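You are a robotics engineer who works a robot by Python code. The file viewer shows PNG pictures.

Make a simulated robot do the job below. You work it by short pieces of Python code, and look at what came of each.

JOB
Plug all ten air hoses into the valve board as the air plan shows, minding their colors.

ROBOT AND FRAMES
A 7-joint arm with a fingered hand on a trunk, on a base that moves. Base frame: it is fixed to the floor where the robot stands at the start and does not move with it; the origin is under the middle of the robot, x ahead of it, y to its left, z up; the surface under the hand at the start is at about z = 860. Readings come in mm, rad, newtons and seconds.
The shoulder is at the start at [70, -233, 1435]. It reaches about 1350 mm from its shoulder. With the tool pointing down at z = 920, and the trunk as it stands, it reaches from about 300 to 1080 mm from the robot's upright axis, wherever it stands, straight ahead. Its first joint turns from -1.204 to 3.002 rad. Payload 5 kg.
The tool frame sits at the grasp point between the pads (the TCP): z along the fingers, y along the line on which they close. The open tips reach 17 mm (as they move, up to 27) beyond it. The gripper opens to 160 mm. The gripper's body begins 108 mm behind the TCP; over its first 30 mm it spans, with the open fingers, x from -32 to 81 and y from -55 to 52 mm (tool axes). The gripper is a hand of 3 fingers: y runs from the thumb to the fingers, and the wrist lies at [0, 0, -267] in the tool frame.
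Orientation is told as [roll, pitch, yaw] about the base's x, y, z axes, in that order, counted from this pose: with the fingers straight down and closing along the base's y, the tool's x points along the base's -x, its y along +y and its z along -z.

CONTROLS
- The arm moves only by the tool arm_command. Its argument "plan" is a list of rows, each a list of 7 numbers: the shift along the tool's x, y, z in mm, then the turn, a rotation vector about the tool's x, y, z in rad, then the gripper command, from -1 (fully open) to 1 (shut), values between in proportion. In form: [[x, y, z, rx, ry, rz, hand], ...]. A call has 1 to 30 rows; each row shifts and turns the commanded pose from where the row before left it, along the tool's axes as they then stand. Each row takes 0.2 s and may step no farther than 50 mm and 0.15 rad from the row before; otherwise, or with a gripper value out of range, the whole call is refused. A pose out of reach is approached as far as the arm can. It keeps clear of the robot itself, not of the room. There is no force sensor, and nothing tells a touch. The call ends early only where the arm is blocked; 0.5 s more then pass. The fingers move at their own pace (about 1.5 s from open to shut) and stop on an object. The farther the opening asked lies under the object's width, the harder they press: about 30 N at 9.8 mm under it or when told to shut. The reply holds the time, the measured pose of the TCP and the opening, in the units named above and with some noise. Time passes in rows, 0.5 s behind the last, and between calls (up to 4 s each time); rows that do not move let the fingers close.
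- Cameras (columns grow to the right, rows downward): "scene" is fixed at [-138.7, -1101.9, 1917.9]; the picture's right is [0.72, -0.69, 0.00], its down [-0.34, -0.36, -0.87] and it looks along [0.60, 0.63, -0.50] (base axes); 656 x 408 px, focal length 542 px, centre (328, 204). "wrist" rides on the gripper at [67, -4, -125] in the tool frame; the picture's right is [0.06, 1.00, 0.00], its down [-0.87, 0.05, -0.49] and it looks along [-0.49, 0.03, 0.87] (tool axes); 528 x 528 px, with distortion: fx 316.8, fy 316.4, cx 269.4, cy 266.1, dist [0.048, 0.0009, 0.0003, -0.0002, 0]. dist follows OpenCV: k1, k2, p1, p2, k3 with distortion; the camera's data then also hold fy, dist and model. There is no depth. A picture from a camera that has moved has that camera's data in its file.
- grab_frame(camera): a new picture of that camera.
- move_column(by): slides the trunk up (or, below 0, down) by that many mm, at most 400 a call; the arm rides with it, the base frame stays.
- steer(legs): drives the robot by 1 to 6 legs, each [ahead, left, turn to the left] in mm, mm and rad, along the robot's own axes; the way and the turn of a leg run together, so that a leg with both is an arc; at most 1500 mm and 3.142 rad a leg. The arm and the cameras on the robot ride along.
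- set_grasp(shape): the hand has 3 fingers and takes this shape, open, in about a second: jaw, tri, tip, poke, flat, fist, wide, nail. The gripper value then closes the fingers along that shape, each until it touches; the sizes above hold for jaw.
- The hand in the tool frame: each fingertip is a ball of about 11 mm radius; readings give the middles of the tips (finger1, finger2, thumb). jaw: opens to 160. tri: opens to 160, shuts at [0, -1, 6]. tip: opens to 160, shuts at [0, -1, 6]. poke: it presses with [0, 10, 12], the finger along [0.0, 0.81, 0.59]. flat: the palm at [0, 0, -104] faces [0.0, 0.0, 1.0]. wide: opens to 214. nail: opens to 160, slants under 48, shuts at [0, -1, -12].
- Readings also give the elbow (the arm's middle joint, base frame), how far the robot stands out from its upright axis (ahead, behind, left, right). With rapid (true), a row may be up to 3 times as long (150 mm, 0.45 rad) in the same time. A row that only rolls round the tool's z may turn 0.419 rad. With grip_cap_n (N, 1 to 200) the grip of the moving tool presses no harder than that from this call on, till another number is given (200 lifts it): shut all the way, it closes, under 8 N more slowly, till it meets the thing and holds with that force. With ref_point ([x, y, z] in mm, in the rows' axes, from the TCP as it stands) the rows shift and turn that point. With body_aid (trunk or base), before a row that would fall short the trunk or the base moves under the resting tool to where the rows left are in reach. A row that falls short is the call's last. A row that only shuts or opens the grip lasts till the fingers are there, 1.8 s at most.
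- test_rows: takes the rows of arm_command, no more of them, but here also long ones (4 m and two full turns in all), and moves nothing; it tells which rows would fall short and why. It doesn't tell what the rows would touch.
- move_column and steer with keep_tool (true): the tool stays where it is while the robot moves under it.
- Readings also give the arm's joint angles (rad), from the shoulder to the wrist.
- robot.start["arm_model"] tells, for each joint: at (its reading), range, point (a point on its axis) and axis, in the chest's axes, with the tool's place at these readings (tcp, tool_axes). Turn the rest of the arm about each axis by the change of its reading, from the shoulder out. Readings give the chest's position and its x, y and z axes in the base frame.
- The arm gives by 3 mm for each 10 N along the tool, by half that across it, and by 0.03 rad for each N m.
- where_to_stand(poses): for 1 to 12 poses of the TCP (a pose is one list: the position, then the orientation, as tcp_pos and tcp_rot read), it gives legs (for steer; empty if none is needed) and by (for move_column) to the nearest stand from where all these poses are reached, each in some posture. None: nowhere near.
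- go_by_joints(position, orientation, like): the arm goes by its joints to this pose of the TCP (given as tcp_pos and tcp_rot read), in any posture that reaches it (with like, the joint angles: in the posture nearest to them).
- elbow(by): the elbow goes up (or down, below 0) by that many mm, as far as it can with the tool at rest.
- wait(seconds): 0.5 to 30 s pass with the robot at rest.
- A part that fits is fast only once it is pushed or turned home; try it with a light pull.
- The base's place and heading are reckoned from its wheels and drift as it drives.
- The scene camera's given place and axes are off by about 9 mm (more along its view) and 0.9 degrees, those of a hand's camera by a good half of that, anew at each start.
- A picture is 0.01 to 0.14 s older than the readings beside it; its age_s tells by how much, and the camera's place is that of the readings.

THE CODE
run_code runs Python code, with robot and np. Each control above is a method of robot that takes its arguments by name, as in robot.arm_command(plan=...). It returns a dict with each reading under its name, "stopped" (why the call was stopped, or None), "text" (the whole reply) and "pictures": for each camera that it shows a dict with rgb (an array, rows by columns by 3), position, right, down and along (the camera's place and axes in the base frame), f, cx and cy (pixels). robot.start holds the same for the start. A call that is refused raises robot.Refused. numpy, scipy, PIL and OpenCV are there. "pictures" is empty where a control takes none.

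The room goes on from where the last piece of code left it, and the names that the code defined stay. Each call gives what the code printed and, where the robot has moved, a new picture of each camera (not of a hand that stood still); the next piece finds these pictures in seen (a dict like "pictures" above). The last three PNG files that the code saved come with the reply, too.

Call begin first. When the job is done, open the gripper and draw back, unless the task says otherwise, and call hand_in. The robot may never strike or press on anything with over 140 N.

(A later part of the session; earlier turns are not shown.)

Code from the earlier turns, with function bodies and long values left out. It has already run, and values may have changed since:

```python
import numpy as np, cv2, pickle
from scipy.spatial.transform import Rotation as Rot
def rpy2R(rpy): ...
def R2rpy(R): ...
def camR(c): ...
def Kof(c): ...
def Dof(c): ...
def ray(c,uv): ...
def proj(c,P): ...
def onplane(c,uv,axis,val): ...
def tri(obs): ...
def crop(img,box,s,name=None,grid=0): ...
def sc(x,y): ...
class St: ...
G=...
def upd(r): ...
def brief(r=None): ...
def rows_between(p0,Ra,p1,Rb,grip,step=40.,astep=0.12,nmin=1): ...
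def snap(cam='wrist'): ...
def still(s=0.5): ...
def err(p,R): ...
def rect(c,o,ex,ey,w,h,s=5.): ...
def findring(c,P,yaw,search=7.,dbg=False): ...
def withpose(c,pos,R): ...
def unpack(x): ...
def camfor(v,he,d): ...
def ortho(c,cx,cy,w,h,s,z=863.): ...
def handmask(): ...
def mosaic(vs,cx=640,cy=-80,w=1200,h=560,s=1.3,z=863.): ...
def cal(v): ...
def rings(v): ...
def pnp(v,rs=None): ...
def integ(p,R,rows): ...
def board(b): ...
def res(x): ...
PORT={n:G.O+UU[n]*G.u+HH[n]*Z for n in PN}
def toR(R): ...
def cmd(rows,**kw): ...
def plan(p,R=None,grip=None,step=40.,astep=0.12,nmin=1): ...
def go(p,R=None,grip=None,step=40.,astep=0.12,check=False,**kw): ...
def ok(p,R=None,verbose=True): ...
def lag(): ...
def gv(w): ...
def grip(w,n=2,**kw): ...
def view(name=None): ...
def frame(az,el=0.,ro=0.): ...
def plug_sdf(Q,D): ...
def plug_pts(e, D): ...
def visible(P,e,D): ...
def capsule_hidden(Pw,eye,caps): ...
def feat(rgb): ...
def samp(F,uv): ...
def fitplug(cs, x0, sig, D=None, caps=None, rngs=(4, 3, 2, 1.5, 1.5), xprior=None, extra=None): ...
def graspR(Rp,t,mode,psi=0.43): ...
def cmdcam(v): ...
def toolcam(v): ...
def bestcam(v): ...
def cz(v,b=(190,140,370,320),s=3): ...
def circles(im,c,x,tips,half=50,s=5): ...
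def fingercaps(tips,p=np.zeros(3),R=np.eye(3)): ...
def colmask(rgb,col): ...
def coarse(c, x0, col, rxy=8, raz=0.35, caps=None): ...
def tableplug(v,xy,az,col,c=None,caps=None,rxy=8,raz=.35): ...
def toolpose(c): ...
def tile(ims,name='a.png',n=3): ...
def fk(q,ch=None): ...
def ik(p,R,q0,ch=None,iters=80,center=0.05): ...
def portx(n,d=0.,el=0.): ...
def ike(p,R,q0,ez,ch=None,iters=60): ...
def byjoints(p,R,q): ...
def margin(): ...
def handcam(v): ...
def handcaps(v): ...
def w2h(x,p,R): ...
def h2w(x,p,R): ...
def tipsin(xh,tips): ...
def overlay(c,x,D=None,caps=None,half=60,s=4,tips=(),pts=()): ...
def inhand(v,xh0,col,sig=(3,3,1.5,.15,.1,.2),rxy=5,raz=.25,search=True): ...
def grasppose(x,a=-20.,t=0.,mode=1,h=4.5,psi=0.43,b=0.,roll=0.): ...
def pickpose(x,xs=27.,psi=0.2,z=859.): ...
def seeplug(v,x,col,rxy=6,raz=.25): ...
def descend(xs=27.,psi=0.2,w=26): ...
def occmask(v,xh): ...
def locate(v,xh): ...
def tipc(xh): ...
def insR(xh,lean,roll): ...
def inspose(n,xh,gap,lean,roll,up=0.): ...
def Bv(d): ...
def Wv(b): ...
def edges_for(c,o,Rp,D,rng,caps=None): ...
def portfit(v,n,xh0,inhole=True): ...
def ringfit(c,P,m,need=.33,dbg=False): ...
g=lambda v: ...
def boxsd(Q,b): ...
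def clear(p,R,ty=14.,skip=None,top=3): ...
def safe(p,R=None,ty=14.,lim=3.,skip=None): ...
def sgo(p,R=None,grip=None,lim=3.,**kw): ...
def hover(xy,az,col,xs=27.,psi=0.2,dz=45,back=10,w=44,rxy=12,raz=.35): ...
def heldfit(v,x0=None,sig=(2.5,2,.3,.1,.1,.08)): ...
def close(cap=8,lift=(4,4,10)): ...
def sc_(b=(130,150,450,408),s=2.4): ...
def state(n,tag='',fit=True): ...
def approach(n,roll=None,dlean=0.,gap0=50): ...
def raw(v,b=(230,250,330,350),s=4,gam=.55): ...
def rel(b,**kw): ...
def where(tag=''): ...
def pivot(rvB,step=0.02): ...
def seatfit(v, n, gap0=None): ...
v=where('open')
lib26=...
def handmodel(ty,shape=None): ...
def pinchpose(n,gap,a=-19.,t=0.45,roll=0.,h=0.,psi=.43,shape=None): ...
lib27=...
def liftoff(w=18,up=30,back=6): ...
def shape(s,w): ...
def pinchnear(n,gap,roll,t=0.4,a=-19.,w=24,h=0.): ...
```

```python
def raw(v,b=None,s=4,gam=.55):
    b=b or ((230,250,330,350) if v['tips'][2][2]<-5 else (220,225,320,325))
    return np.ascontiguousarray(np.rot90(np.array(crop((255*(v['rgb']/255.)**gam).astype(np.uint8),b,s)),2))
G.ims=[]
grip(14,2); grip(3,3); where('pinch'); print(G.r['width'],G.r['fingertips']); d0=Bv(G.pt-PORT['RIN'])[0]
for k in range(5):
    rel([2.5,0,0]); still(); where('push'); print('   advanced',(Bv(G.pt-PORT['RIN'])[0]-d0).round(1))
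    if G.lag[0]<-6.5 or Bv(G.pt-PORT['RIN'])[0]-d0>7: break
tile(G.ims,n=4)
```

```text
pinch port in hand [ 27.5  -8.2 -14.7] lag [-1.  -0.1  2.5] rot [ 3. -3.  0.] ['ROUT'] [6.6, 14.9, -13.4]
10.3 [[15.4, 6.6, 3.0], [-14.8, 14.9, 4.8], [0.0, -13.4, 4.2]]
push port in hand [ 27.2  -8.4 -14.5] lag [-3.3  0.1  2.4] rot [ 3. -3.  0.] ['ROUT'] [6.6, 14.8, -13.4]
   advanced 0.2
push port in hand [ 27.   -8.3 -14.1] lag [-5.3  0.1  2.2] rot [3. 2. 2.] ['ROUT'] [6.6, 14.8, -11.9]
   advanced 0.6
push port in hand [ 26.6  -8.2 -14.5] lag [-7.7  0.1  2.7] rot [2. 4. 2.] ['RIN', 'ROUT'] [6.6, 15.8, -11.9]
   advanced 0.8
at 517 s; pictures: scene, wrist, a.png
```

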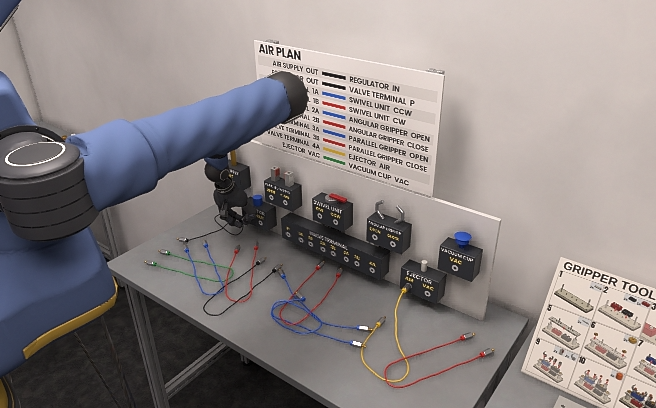

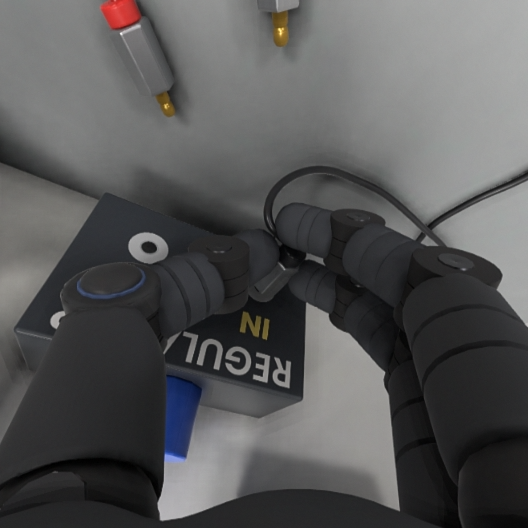

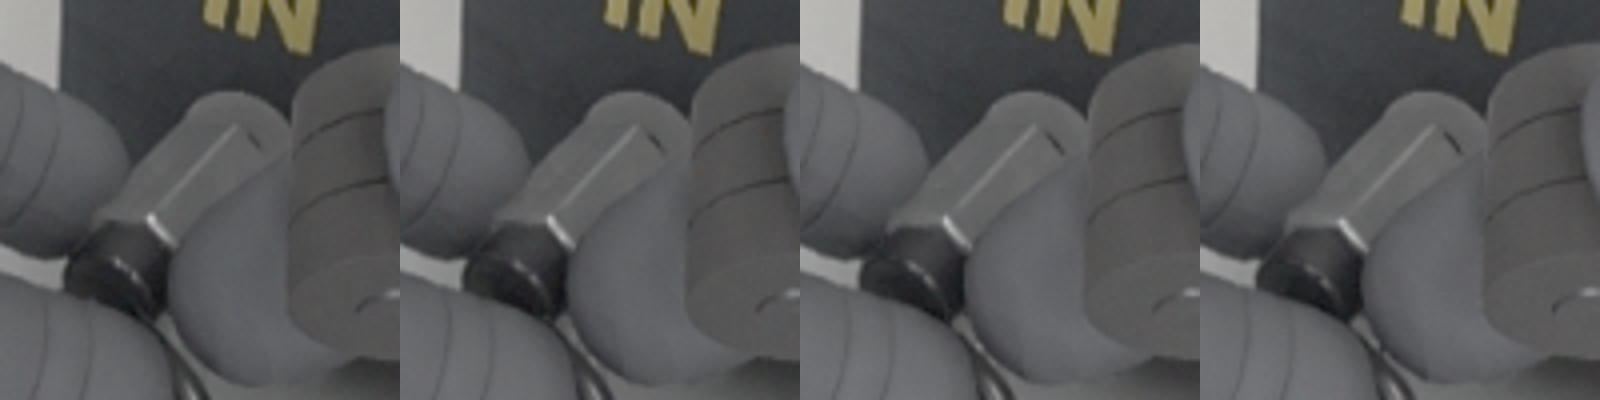

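```python
G.ims=[]; n='RIN'
x=seatfit(G.views[-1],n,4.5)
rel([-2.5,0,0]); still()
for d in ([0,-1.5,0],[0,-1.5,0],[0,0,-1.5]):
    rel(d); still(); v=where(str(d)); G.ims.pop(); x=seatfit(v,n,3.5); print('   advanced',(Bv(G.pt-PORT['RIN'])[0]-d0).round(1))
    if Bv(G.pt-PORT['RIN'])[0]-d0>2.5: break
tile(G.ims,n=4)
```

```text
seat RIN sh [-5.4  0.2 -0.1] az -0.031 el 0.025 ro 0.72 32.3 ['RIN', 'ROUT'] in hand [ 22.19  -5.89 -12.56  -0.46  -0.37   0.6 ]
[0, -1.5, 0] port in hand [ 27.   -7.7 -15.3] lag [-5.6  1.   3.3] rot [ 5. -1.  3.] ['RIN', 'ROUT'] [6.6, 15.8, -11.9]
seat RIN sh [-5.2  0.3 -0.1] az -0.022 el 0.020 ro 0.64 29.5 ['RIN', 'ROUT'] in hand [ 22.79  -5.44 -13.39  -0.45  -0.38   0.52]
   advanced 0.3
[0, -1.5, 0] port in hand [ 26.9  -7.3 -14.9] lag [-5.2  2.1  3. ] rot [6. 1. 5.] ['RIN', 'ROUT'] [6.6, 15.8, -10.8]
seat RIN sh [-5.1  0.3 -0.1] az -0.016 el 0.027 ro 0.63 30.8 ['RIN', 'ROUT'] in hand [ 22.64  -5.04 -13.04  -0.45  -0.37   0.52]
   advanced 0.8
[0, 0, -1.5] port in hand [ 27.1  -6.9 -14.6] lag [-5.1  1.7  4.1] rot [ 6. -1.  5.] ['RIN', 'ROUT'] [6.6, 15.8, -10.8]
seat RIN sh [-5.2  0.2 -0.1] az -0.008 el 0.034 ro 0.64 31.4 ['RIN', 'ROUT'] in hand [ 22.76  -4.69 -12.76  -0.44  -0.37   0.52]
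   advanced 0.9
at 520 s; pictures: scene, wrist, a.png
```

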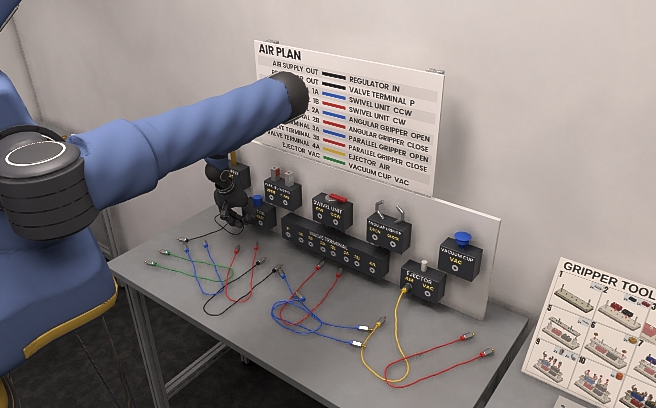

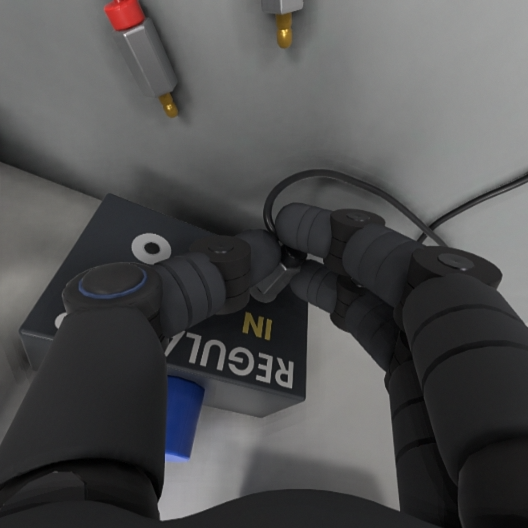

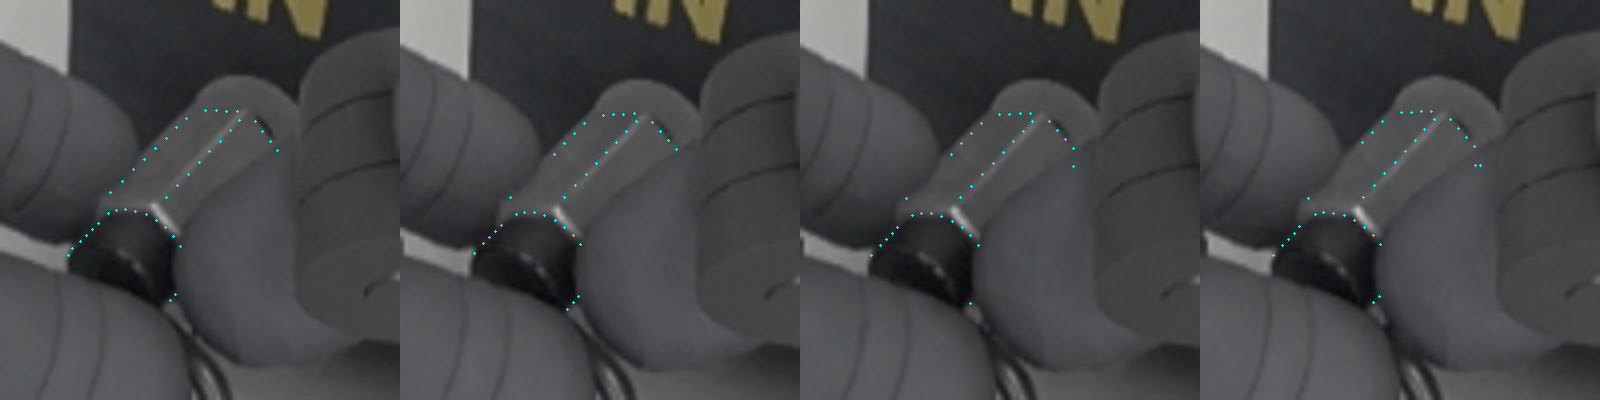

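```python
G.ims=[]
rel([0,0.8,2.0]); grip(0,3); v=where('shut'); x=seatfit(v,n,4); G.ims.pop()
for k in range(4):
    rel([1.8,0,0]); still(); v=where('push'); x=seatfit(v,n); G.ims.pop(); adv=Bv(G.pt-PORT['RIN'])[0]-d0; print('   advanced',adv.round(1))
    if G.lag[0]<-10 or adv>4.5: break
tile(G.ims,n=4)
```

```text
shut port in hand [ 27.   -7.1 -15.3] lag [-5.4  1.   2.8] rot [ 5. -1.  4.] ['ROUT'] [6.6, 15.8, -10.8]
seat RIN sh [-5.6  0.2 -0.1] az -0.016 el 0.020 ro 0.64 31.2 ['ROUT'] in hand [ 22.4   -4.66 -13.2   -0.45  -0.38   0.53]
push port in hand [ 26.7  -7.  -15.3] lag [-6.9  1.   3. ] rot [4. 2. 5.] ['ROUT'] [6.6, 15.8, -10.8]
seat RIN sh [-5.7  0.3 -0. ] az -0.021 el 0.014 ro 0.63 28.9 ['ROUT'] in hand [ 22.07  -4.53 -13.14  -0.46  -0.38   0.52]
   advanced 0.9
push port in hand [ 26.5  -6.8 -14.6] lag [-8.1  1.   2.5] rot [4. 4. 5.] ['ROUT'] [6.6, 15.8, -10.8]
seat RIN sh [-5.6  0.2 -0.1] az -0.017 el 0.028 ro 0.62 28.4 ['ROUT'] in hand [ 21.82  -4.38 -12.57  -0.45  -0.37   0.51]
   advanced 1.5
push port in hand [ 25.3  -6.1 -14. ] lag [-8.4  0.9  2.6] rot [4. 5. 6.] ['ROUT'] [6.6, 17.2, -10.2]
seat RIN sh [-1.6  0.2  0. ] az -0.019 el 0.038 ro 0.63 32.4 ['ROUT'] in hand [ 24.05  -5.28 -13.42  -0.45  -0.35   0.52]
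   advanced 3.0
push port in hand [ 25.   -5.8 -13.4] lag [-9.6  0.7  2.2] rot [4. 5. 6.] ['ROUT'] [6.6, 17.2, -10.2]
seat RIN sh [1.4 0.2 0.2] az 0.005 el 0.022 ro 0.63 33.2 ['ROUT'] in hand [ 26.35  -6.23 -13.78  -0.43  -0.37   0.53]
   advanced 3.6
at 526 s; pictures: scene, wrist, a.png
```

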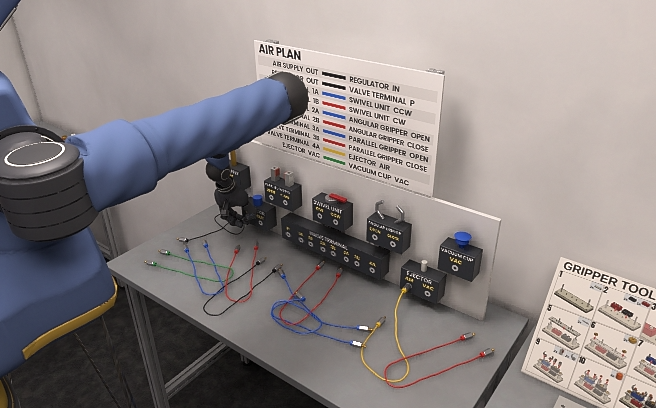

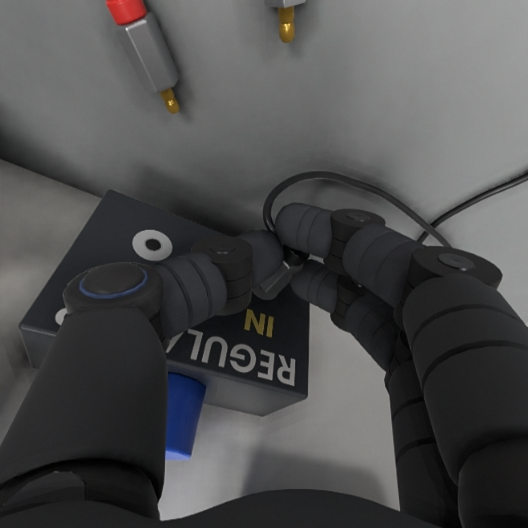

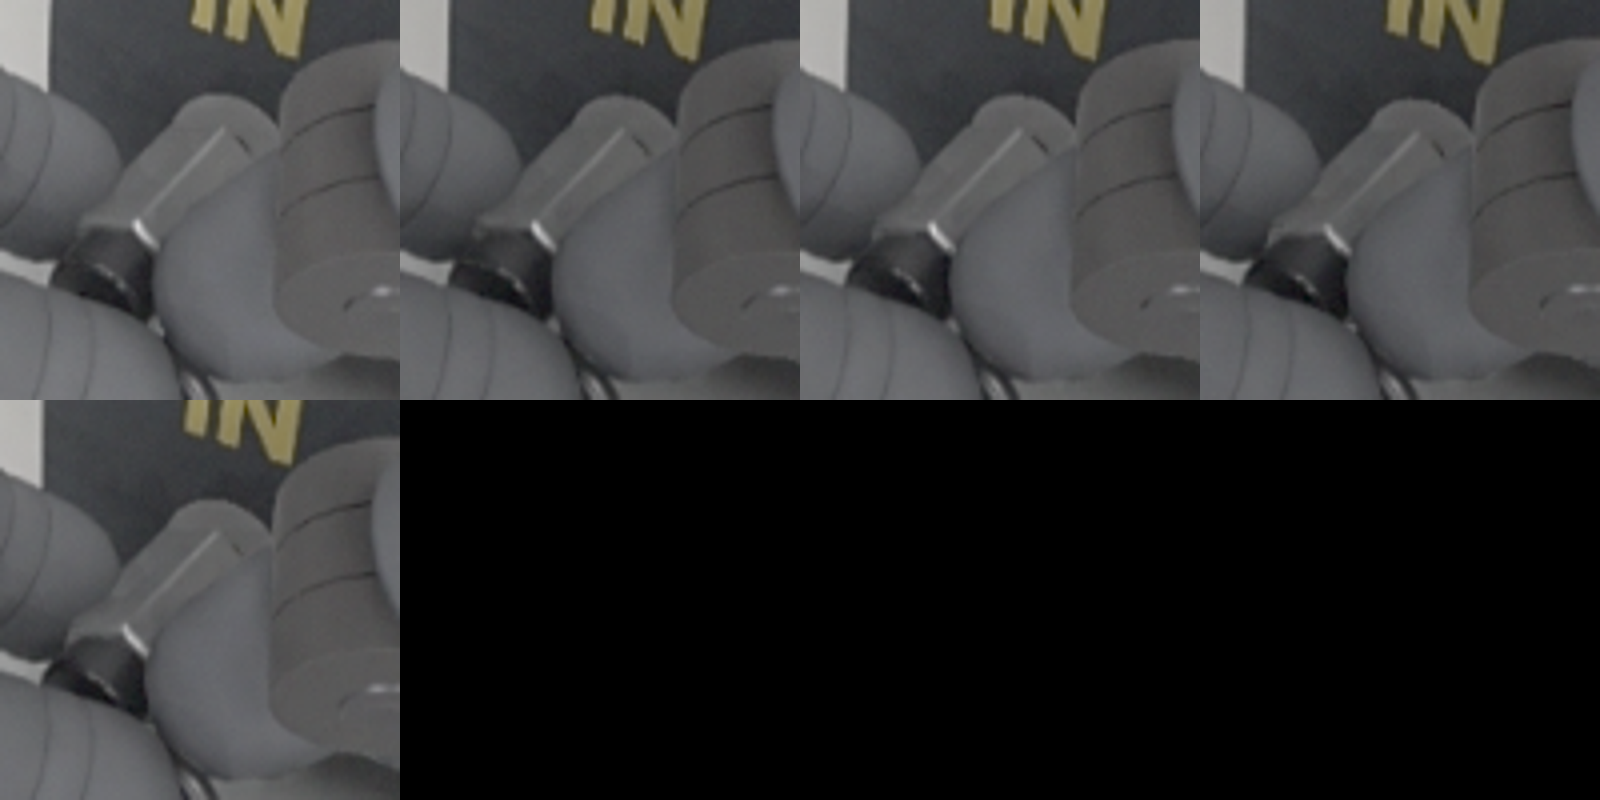

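```python
G.ims=[]
rel([-7,0,0],step=3); still(); v=where('ease'); x=seatfit(v,n,5); G.ims.pop()
for d in ([0,0,2],[0,0,1.5],[0,0,1.2],[0,-1.2,0],[0,-1.2,0],[0,0,-2],[0,2,0]):
    rel(d); still(); v=where(str(d)); x=seatfit(v,n,5); G.ims.pop(); adv=Bv(G.pt-PORT['RIN'])[0]-d0; print('   advanced',adv.round(1))
    if G.lag[0]>-2.3: break
tile(G.ims,n=4)
```

```text
ease port in hand [ 25.5  -6.  -14. ] lag [-3.4  0.8  2.4] rot [4. 0. 3.] ['ROUT'] [7.3, 17.2, -10.2]
seat RIN sh [-5.4  0.1 -0.1] az -0.002 el 0.020 ro 0.62 28.4 ['ROUT'] in hand [ 21.03  -3.82 -12.    -0.43  -0.38   0.52]
[0, 0, 2] port in hand [ 25.2  -6.3 -15.9] lag [-4.   1.   2.2] rot [3. 1. 2.] ['ROUT'] [8.4, 17.0, -11.3]
seat RIN sh [-5.1  0.3  0.1] az -0.016 el 0.002 ro 0.62 29.6 ['ROUT'] in hand [ 21.09  -4.14 -13.91  -0.45  -0.39   0.51]
   advanced 2.2
[0, 0, 1.5] port in hand [ 24.4  -6.3 -16.9] lag [-3.7  1.2  1.9] rot [5. 2. 4.] ['ROUT'] [8.4, 17.0, -11.7]
seat RIN sh [-4.9  0.3  0.1] az -0.023 el -0.006 ro 0.61 32.2 ['ROUT'] in hand [ 20.52  -4.16 -14.89  -0.46  -0.4    0.5 ]
   advanced 2.5
[0, 0, 1.2] port in hand [ 24.2  -6.1 -17.5] lag [-3.7  1.   1.4] rot [ 1. -1.  1.] ['ROUT'] [8.8, 17.0, -11.7]
seat RIN sh [-4.5  0.3  0.2] az -0.019 el -0.018 ro 0.60 32.4 ['ROUT'] in hand [ 20.63  -4.1  -15.57  -0.46  -0.41   0.48]
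   advanced 2.5
[0, -1.2, 0] port in hand [ 24.4  -5.9 -17.5] lag [-3.8  1.9  1.3] rot [5. 2. 3.] ['ROUT'] [8.8, 17.0, -11.7]
seat RIN sh [-4.4  0.3  0.2] az -0.015 el -0.013 ro 0.60 31.5 ['ROUT'] in hand [ 20.92  -3.95 -15.65  -0.45  -0.41   0.49]
   advanced 2.4
[0, -1.2, 0] port in hand [ 24.9  -5.6 -18.1] lag [-4.3  2.6  1.7] rot [5. 2. 4.] ['ROUT'] [8.8, 17.0, -11.7]
seat RIN sh [-4.5  0.2  0.1] az -0.012 el -0.011 ro 0.64 29.6 ['ROUT'] in hand [ 21.22  -3.72 -16.29  -0.45  -0.41   0.53]
   advanced 1.8
[0, 0, -2] port in hand [ 25.2  -5.2 -16.5] lag [-3.7  2.2  2.1] rot [6. 0. 6.] ['ROUT'] [8.8, 17.0, -11.7]
seat RIN sh [-4.6  0.1 -0. ] az 0.011 el 0.014 ro 0.61 35.9 ['ROUT'] in hand [ 21.29  -3.28 -14.77  -0.42  -0.39   0.51]
   advanced 2.4
[0, 2, 0] port in hand [ 25.3  -5.9 -17. ] lag [-4.3  0.9  2.5] rot [4. 2. 3.] ['ROUT'] [8.8, 17.0, -11.7]
seat RIN sh [-4.7  0.3  0. ] az -0.011 el 0.023 ro 0.60 33.4 ['ROUT'] in hand [ 21.49  -3.84 -15.24  -0.44  -0.37   0.49]
   advanced 1.8
at 534 s; pictures: scene, wrist, a.png
```

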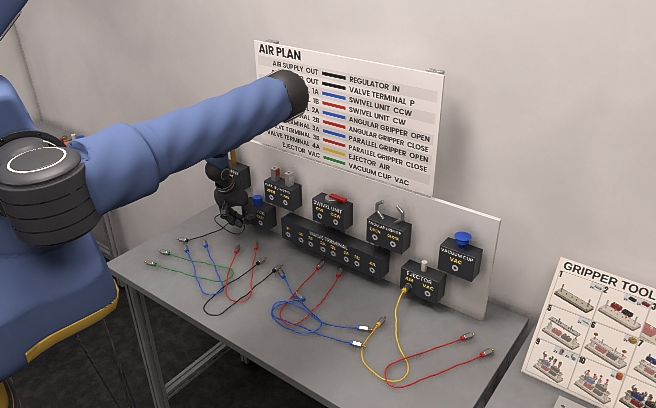

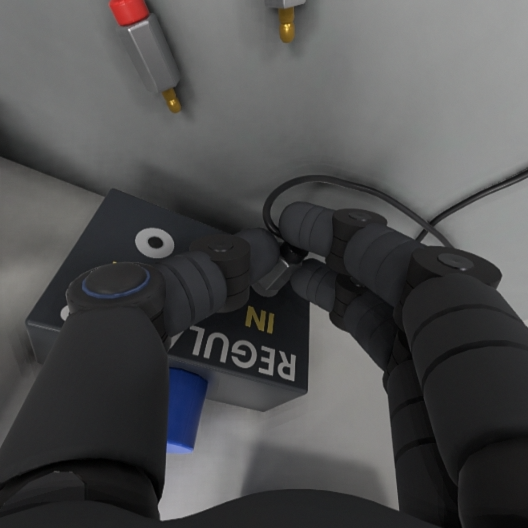

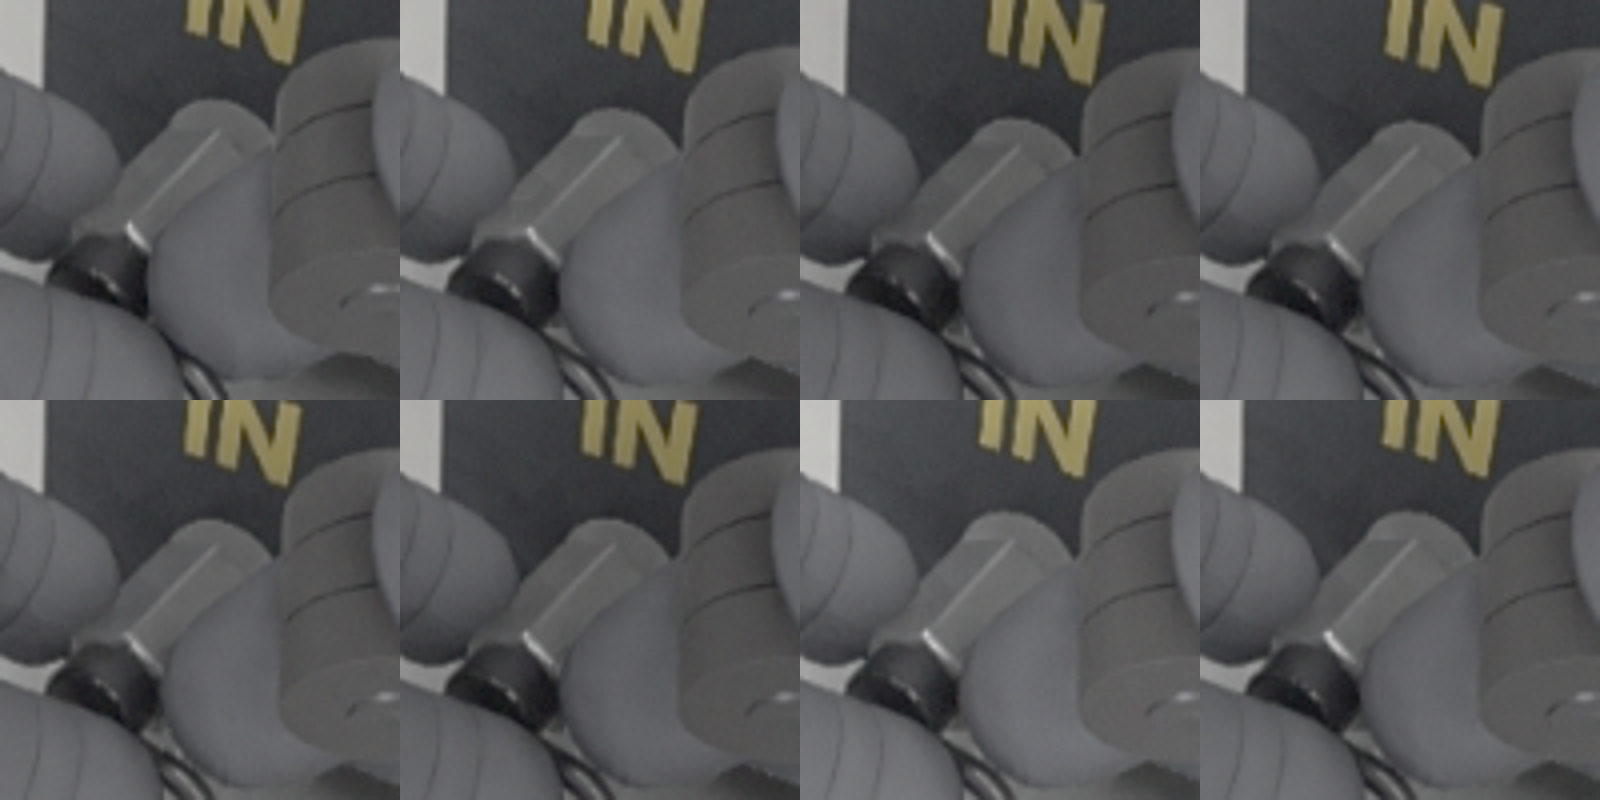

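```python
G.ims=[]
rel([1.5,0,0]); still(); v=where('push')
def twist(a,step=.08):
    piv=PORT[G.port]+(G.pc-G.pt); piv=piv-G.n*((piv-G.pc)@G.n)
    N=int(np.ceil(abs(a)/step)); rows=[]; p,R=G.pc.copy(),G.Rc.copy(); Rr=Rot.from_rotvec(G.n*a/N).as_matrix()
    for k in range(N):
        p2=piv+Rr@(p-piv); R2=Rr@R; rows+=rows_between(p,R,p2,R2,G.grip,50,.15); p,R=p2,R2
    cmd(rows); G.pt=PORT[G.port]+Rot.from_rotvec(G.n*a).as_matrix()@(G.pt-PORT[G.port]); G.roll+=a
G.roll=0.1
for a in (.25,-.4,.4,-.25):
    twist(a); still(); v=where('twist'); x=seatfit(v,n,4); G.ims.pop(); adv=Bv(G.pt-PORT['RIN'])[0]-d0; print('   advanced',adv.round(1))
tile(G.ims,n=4)
```

```text
push port in hand [ 25.1  -6.  -16.9] lag [-5.7  1.1  2.5] rot [4. 1. 4.] ['ROUT'] [8.8, 17.0, -11.7]
twist port in hand [ 24.1  -5.8 -16.6] lag [-4.6  1.1  2.7] rot [-0.  1.  8.] [] [8.8, 17.0, -12.3]
seat RIN sh [-4.6  0.2  0.1] az -0.017 el -0.012 ro 0.82 31.4 [] in hand [ 20.38  -3.81 -14.84  -0.46  -0.4    0.46]
   advanced 3.0
twist port in hand [ 23.4  -6.1 -16.6] lag [-4.2  1.8  2.7] rot [ 1. -0.  1.] ['ROUT'] [8.6, 16.1, -12.7]
seat RIN sh [-4.4  0.2  0.1] az -0.018 el -0.010 ro 0.41 31.4 ['ROUT'] in hand [ 19.8   -4.2  -14.82  -0.45  -0.41   0.45]
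   advanced 3.5
twist port in hand [ 24.3  -5.5 -16.7] lag [-4.7  1.1  2.3] rot [-0. -2.  1.] [] [8.6, 16.1, -12.3]
seat RIN sh [-4.4  0.1  0.1] az -0.011 el -0.004 ro 0.79 30.6 [] in hand [ 20.66  -3.7  -14.93  -0.44  -0.4    0.43]
   advanced 3.0
twist port in hand [ 23.3  -5.3 -16.3] lag [-3.7  1.1  2.4] rot [4. 5. 5.] ['ROUT'] [8.6, 16.1, -11.8]
seat RIN sh [-3.9  0.2  0. ] az -0.008 el 0.005 ro 0.53 27.6 ['ROUT'] in hand [ 20.13  -3.69 -14.8   -0.44  -0.39   0.43]
   advanced 4.0
at 542 s; pictures: scene, wrist, a.png
```

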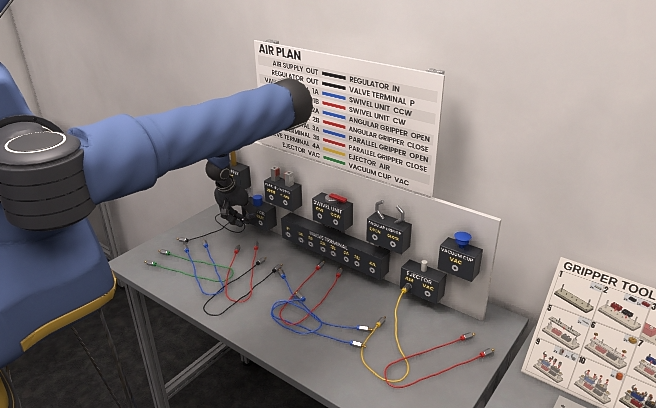

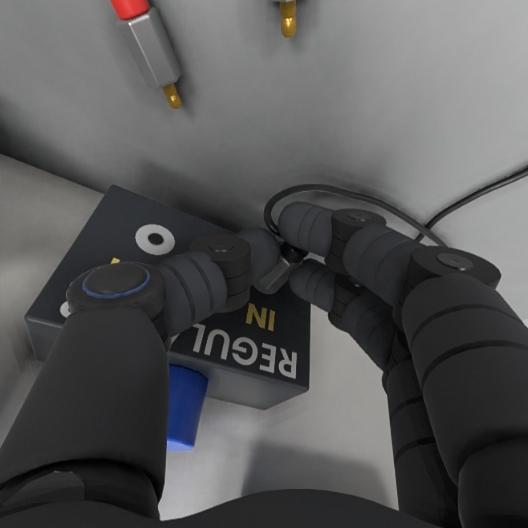

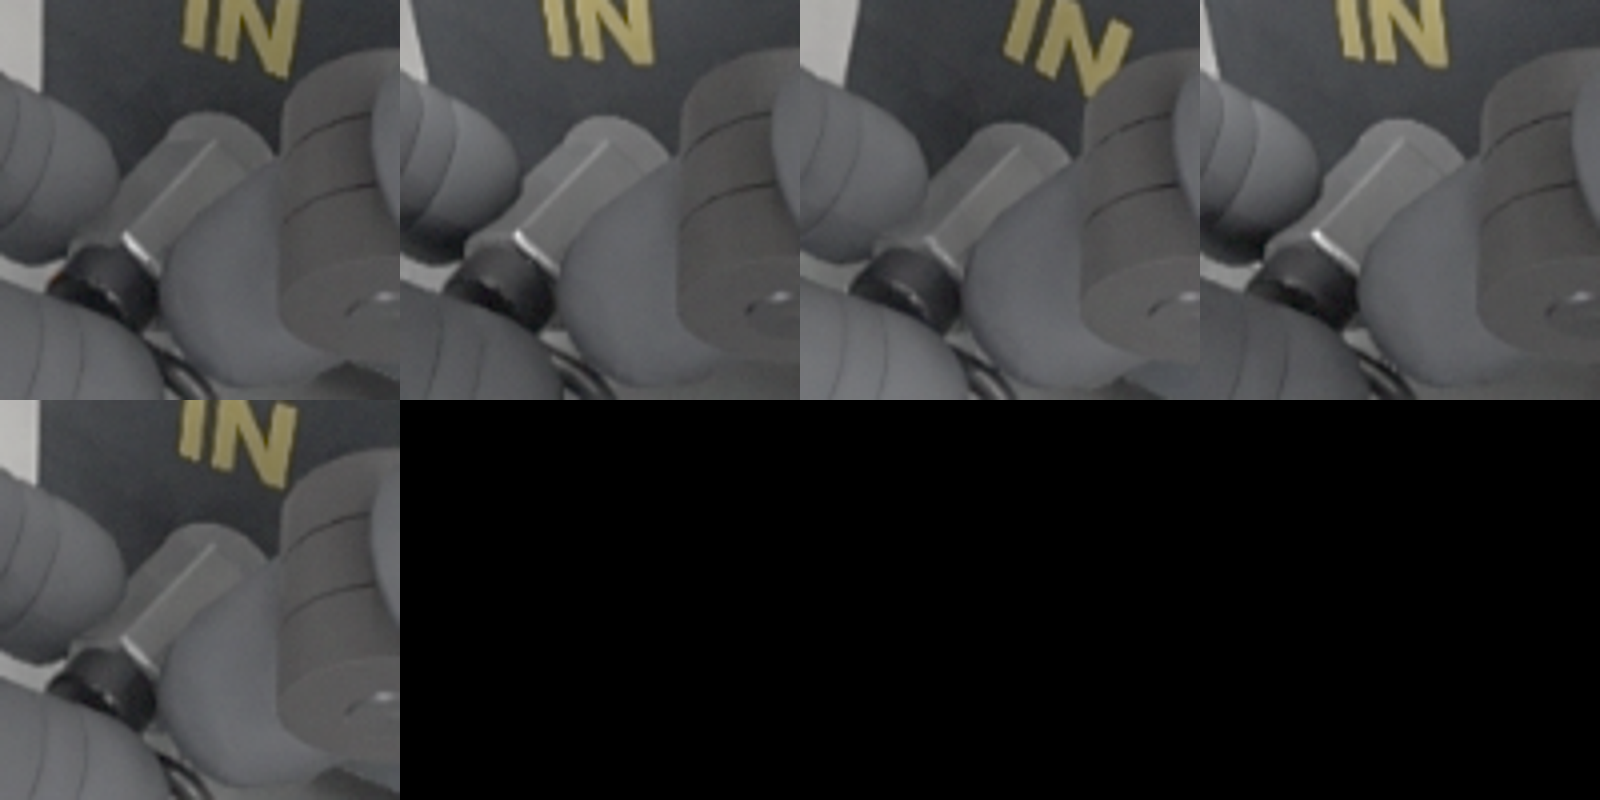

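```python
G.ims=[]
rel([4.5,-0.5,0]); still(); v=where('push'); x=seatfit(v,n,3); G.ims.pop(); print('   advanced',(Bv(G.pt-PORT['RIN'])[0]-d0).round(1))
for a in (.2,-.2):
    if G.lag[0]>-6: break
    twist(a); still(); v=where('twist'); x=seatfit(v,n,3); G.ims.pop(); adv=Bv(G.pt-PORT['RIN'])[0]-d0; print('   advanced',adv.round(1))
tile(G.ims,n=4)
```

```text
push port in hand [ 22.6  -5.  -15.7] lag [-7.2  1.6  2.2] rot [3. 7. 8.] ['ROUT'] [8.3, 16.1, -11.0]
seat RIN sh [-4.   0.2 -0. ] az -0.017 el 0.018 ro 0.54 28.4 ['ROUT'] in hand [ 19.36  -3.27 -14.17  -0.45  -0.38   0.43]
   advanced 5.0
twist port in hand [ 22.1  -4.1 -15.8] lag [-6.5  1.   2.4] rot [0. 2. 5.] ['ROUT'] [8.3, 17.3, -11.0]
seat RIN sh [-3.5  0.1  0. ] az -0.023 el -0.007 ro 0.76 24.1 ['ROUT'] in hand [ 19.22  -2.63 -14.45  -0.46  -0.4    0.45]
   advanced 5.7
twist port in hand [ 21.7  -4.6 -16.2] lag [-6.5  1.4  2.9] rot [10.  3. 10.] ['ROUT'] [8.3, 15.7, -11.0]
seat RIN sh [-3.6  0.2  0.1] az -0.022 el -0.005 ro 0.54 25.6 ['ROUT'] in hand [ 18.85  -3.04 -14.79  -0.46  -0.4    0.42]
   advanced 5.7
at 546 s; pictures: scene, wrist, a.png
```

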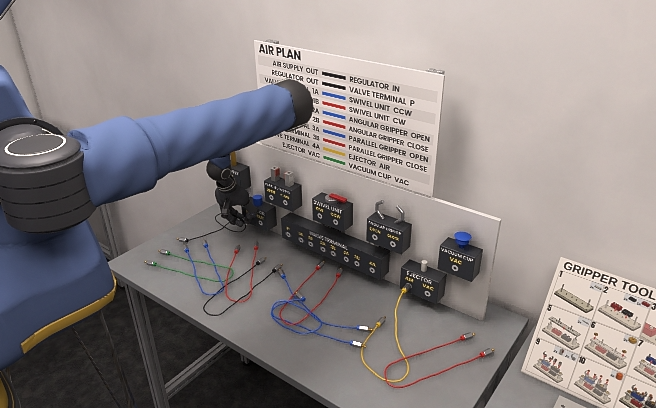

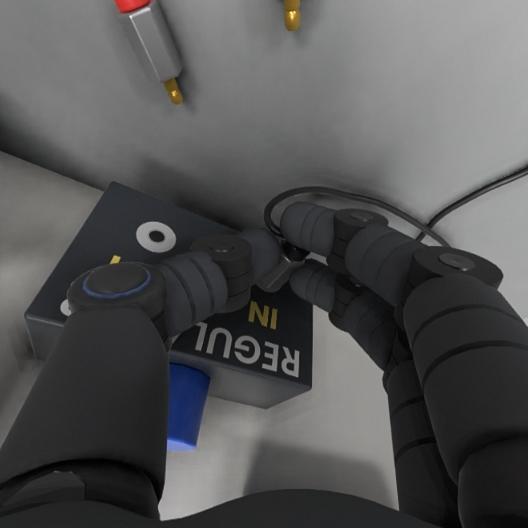

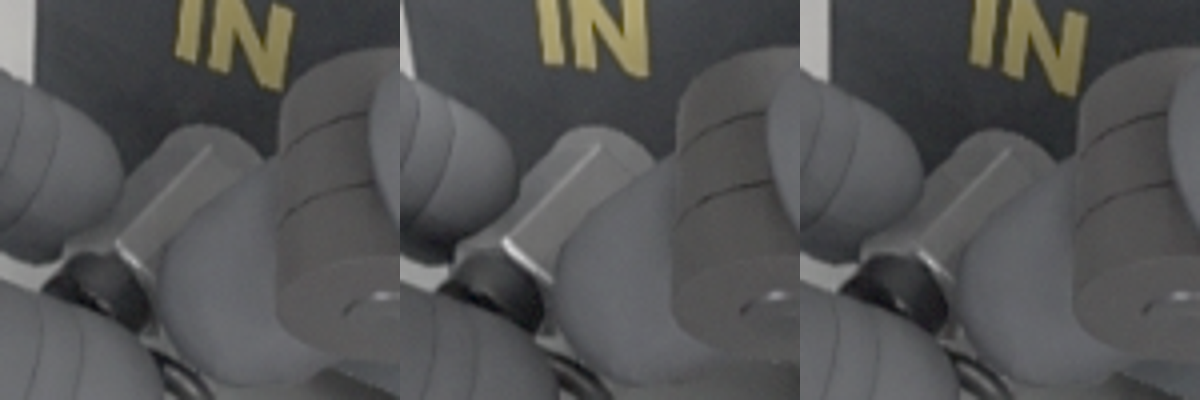

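```python
G.ims=[]
for k in range(5):
    rel([0,-1.2,0]); still(); v=where('right'); x=seatfit(v,n,3); G.ims.pop(); print('   advanced',(Bv(G.pt-PORT['RIN'])[0]-d0).round(1),Bv(G.pt-PORT['RIN']).round(1))
    if G.lag[0]>-4.5 or x[3]-G.yaw>0.02: break
tile(G.ims,n=4)
```

```text
right port in hand [ 21.7  -3.8 -16. ] lag [-6.1  2.1  2.7] rot [5. 1. 6.] ['ROUT'] [8.3, 17.3, -11.0]
seat RIN sh [-3.1  0.2  0.1] az -0.007 el -0.003 ro 0.54 25.7 ['ROUT'] in hand [ 19.14  -2.48 -14.75  -0.44  -0.4    0.43]
   advanced 6.1 [-25.8  -6.3   5.9]
right port in hand [ 21.8  -2.9 -15.7] lag [-5.7  2.3  2.5] rot [5. 1. 6.] ['ROUT'] [9.3, 17.3, -11.0]
seat RIN sh [-3.   0.1  0. ] az 0.013 el 0.004 ro 0.54 28.2 ['ROUT'] in hand [ 19.29  -1.63 -14.55  -0.42  -0.39   0.44]
   advanced 6.5 [-25.4  -7.2   5.7]
right port in hand [ 22.6  -2.2 -16.7] lag [-6.5  2.5  3. ] rot [ 4. -0.  5.] ['ROUT'] [9.3, 18.4, -11.0]
seat RIN sh [-3.1  0.   0. ] az 0.031 el 0.011 ro 0.53 28.9 ['ROUT'] in hand [ 20.06  -0.99 -15.48  -0.4   -0.39   0.43]
   advanced 5.7 [-26.2  -8.3   6.2]
at 549 s; pictures: scene, wrist, a.png
```

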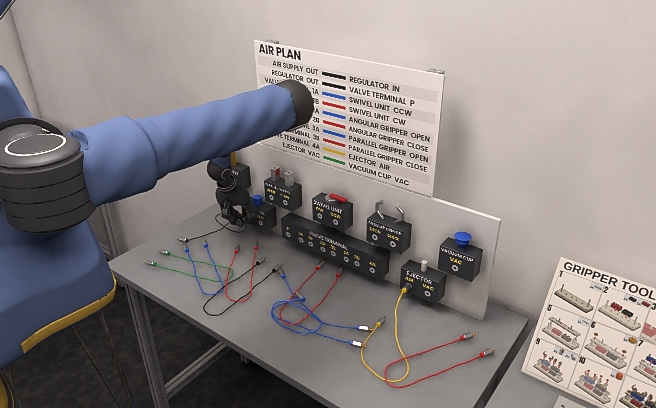

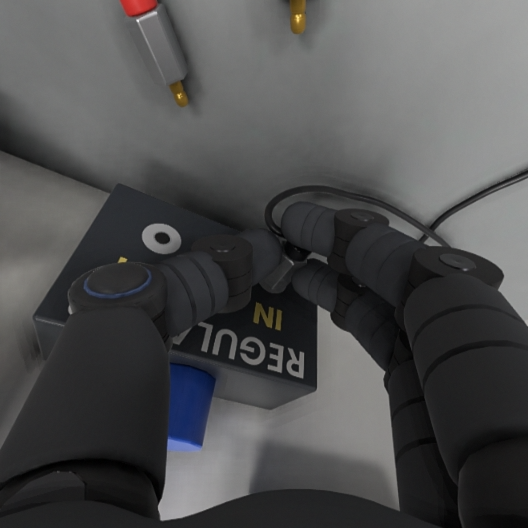

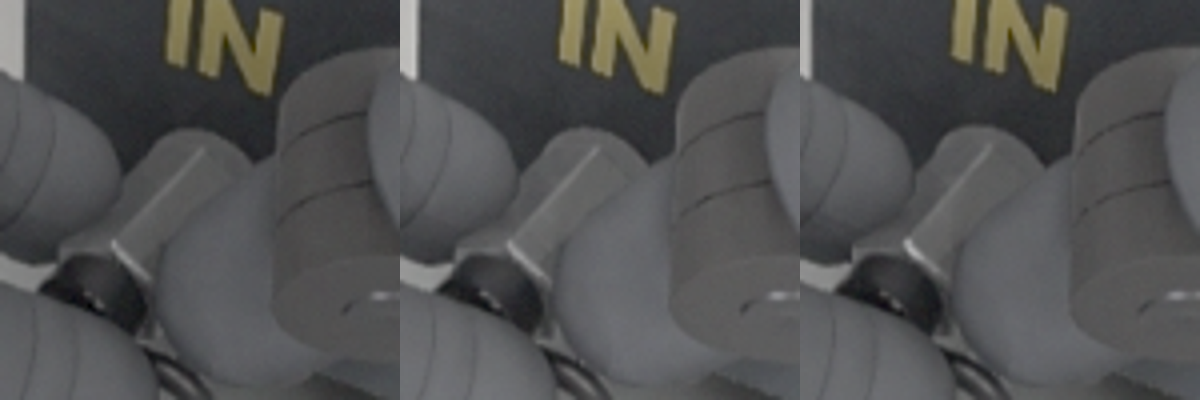

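```python
G.ims=[]
rel([0.5,2.6,0]); still(); v=where('left'); x=seatfit(v,n,3); G.ims.pop()
for a in (.2,-.4,.4,-.2):
    twist(a); still(); v=where('twist'); x=seatfit(v,n,2); G.ims.pop(); print('   ',Bv(G.pt-PORT['RIN']).round(1))
    if Bv(x[:3]-PORT[n])[0]>-.6: break
tile(G.ims,n=4)
```

```text
left port in hand [ 21.9  -2.9 -15.8] lag [-6.4  0.9  2.6] rot [2. 2. 3.] ['ROUT'] [8.8, 18.0, -11.0]
seat RIN sh [-3.1  0.1  0. ] az 0.019 el 0.005 ro 0.53 30.0 ['ROUT'] in hand [ 19.38  -1.65 -14.62  -0.41  -0.39   0.43]
twist port in hand [ 22.   -2.9 -16.2] lag [-6.5  0.7  2.9] rot [ 0.  2. 10.] ['ROUT'] [9.4, 17.3, -11.0]
seat RIN sh [-2.   0.1  0.1] az 0.009 el 0.003 ro 0.72 29.9 ['ROUT'] in hand [ 20.4   -2.03 -15.35  -0.43  -0.4    0.42]
    [-25.7  -8.4   4.5]
twist port in hand [ 20.7  -3.9 -16.5] lag [-6.   2.2  3.2] rot [1. 3. 4.] ['ROUT'] [8.8, 17.0, -12.5]
seat RIN sh [-1.6  0.1  0. ] az -0.017 el 0.000 ro 0.36 30.6 ['ROUT'] in hand [ 19.45  -3.17 -15.78  -0.45  -0.4    0.45]
    [-25.2  -4.5   7.7]
twist port in hand [ 21.3  -2.4 -15.9] lag [-5.7  0.8  2.4] rot [-0.  3.  5.] ['ROUT'] [9.1, 17.1, -11.2]
seat RIN sh [-1.3  0.1  0.1] az 0.022 el 0.000 ro 0.73 28.4 ['ROUT'] in hand [ 20.29  -1.78 -15.36  -0.41  -0.4    0.44]
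    [-24.9  -8.6   4.5]
twist port in hand [ 21.3  -3.  -16.3] lag [-6.   1.3  2.8] rot [6. 7. 5.] ['ROUT'] [9.3, 16.8, -11.0]
seat RIN sh [-1.7  0.1  0.1] az 0.015 el 0.006 ro 0.52 28.3 ['ROUT'] in hand [ 19.95  -2.21 -15.65  -0.42  -0.39   0.42]
    [-25.2  -7.    6.5]
at 557 s; pictures: scene, wrist, a.png
```

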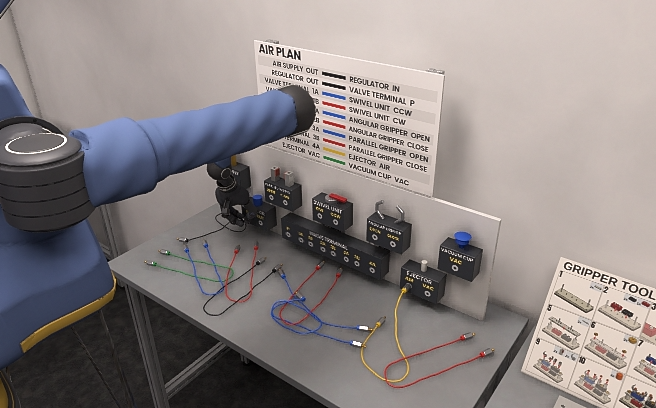

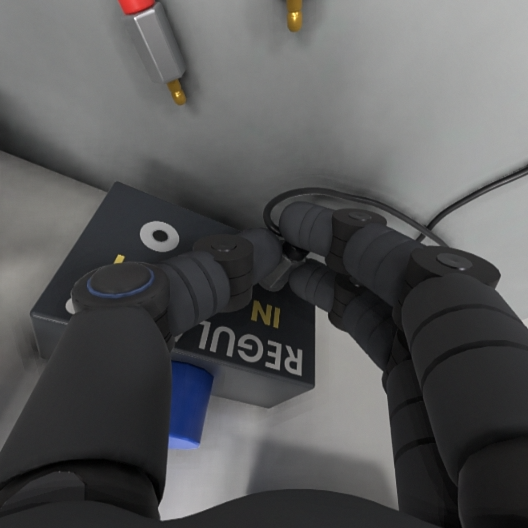

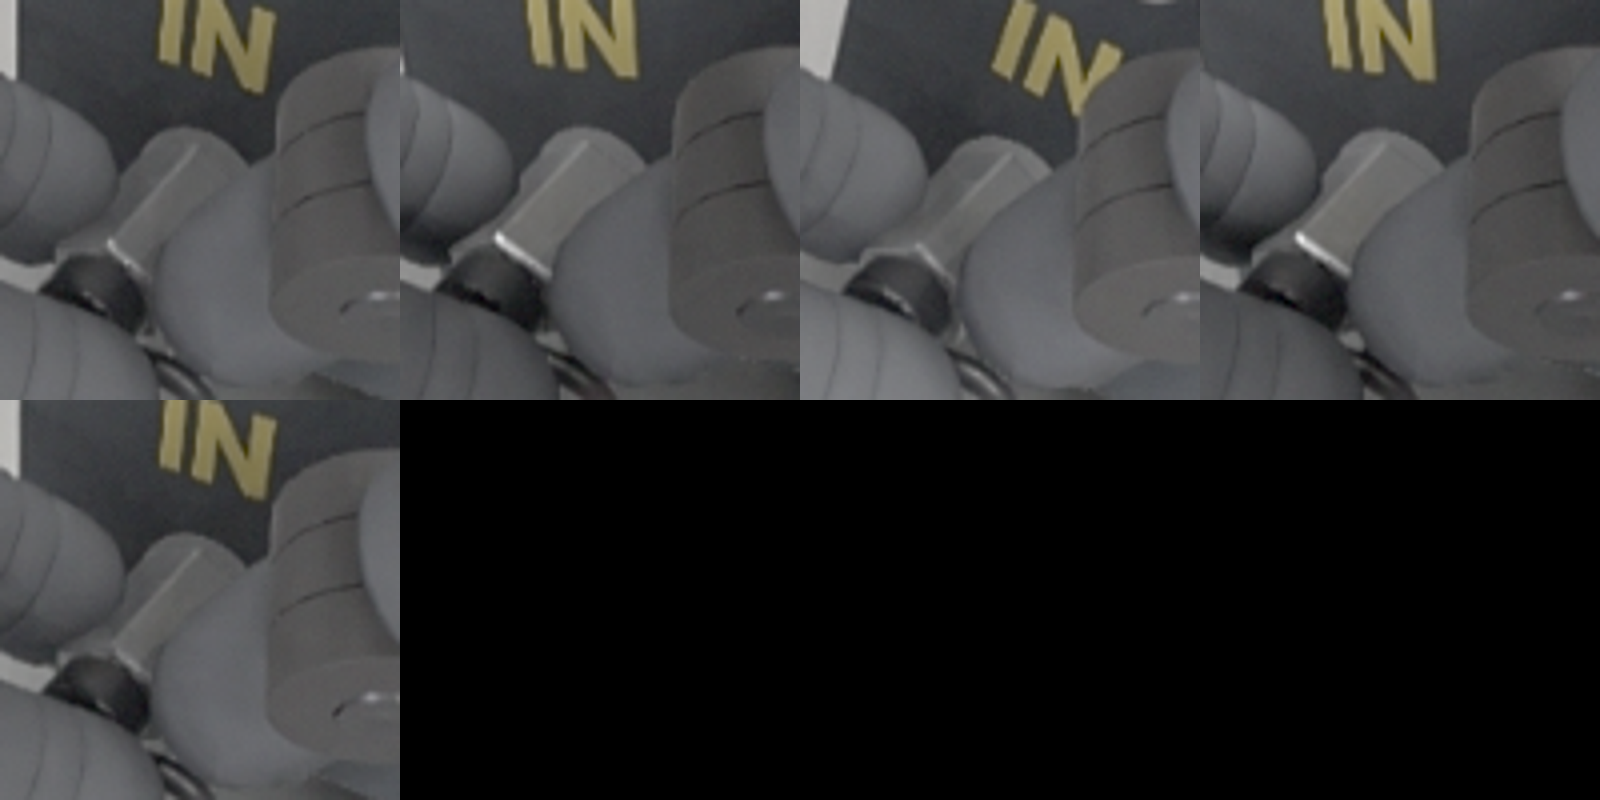

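```python
print(clear(G.pt,G.R,12,top=4),clear(G.pt,G.R,17,top=4))
G.ims=[]
rel([-4,0,0]); still(); v=where('ease'); rel([-2,0,0]); still(); v=where('ease'); grip(24,3); v=where('open'); x=seatfit(v,n,1.5)
tile(G.ims,n=4)
```

```text
[(4.5, 'ff0', 'reg'), (6.1, 'th0', 'reg'), (9.4, 'th1', 'reg'), (10.4, 'th2', 'reg')] [(4.2, 'th0', 'reg'), (6.5, 'ff0', 'reg'), (7.4, 'th1', 'reg'), (9.1, 'th2', 'reg')]
ease port in hand [ 22.   -3.1 -16.8] lag [-2.9  1.2  2.7] rot [ 2. -2.  4.] ['ROUT'] [9.3, 16.8, -11.0]
ease port in hand [ 23.1  -3.9 -18.1] lag [-2.7  1.5  3.4] rot [ 0. -2.  2.] ['ROUT'] [7.6, 16.8, -11.0]
open port in hand [ 23.5  -2.8 -16.6] lag [-2.   0.4  2.1] rot [-1. -1.  3.] [] [23.1, 22.7, -23.7]
seat RIN sh [-0.   0.   0.1] az -0.035 el 0.038 ro 0.53 50.9 [] in hand [ 23.51  -2.78 -16.55  -0.47  -0.36   0.42]
at 560 s; pictures: scene, wrist, a.png
```

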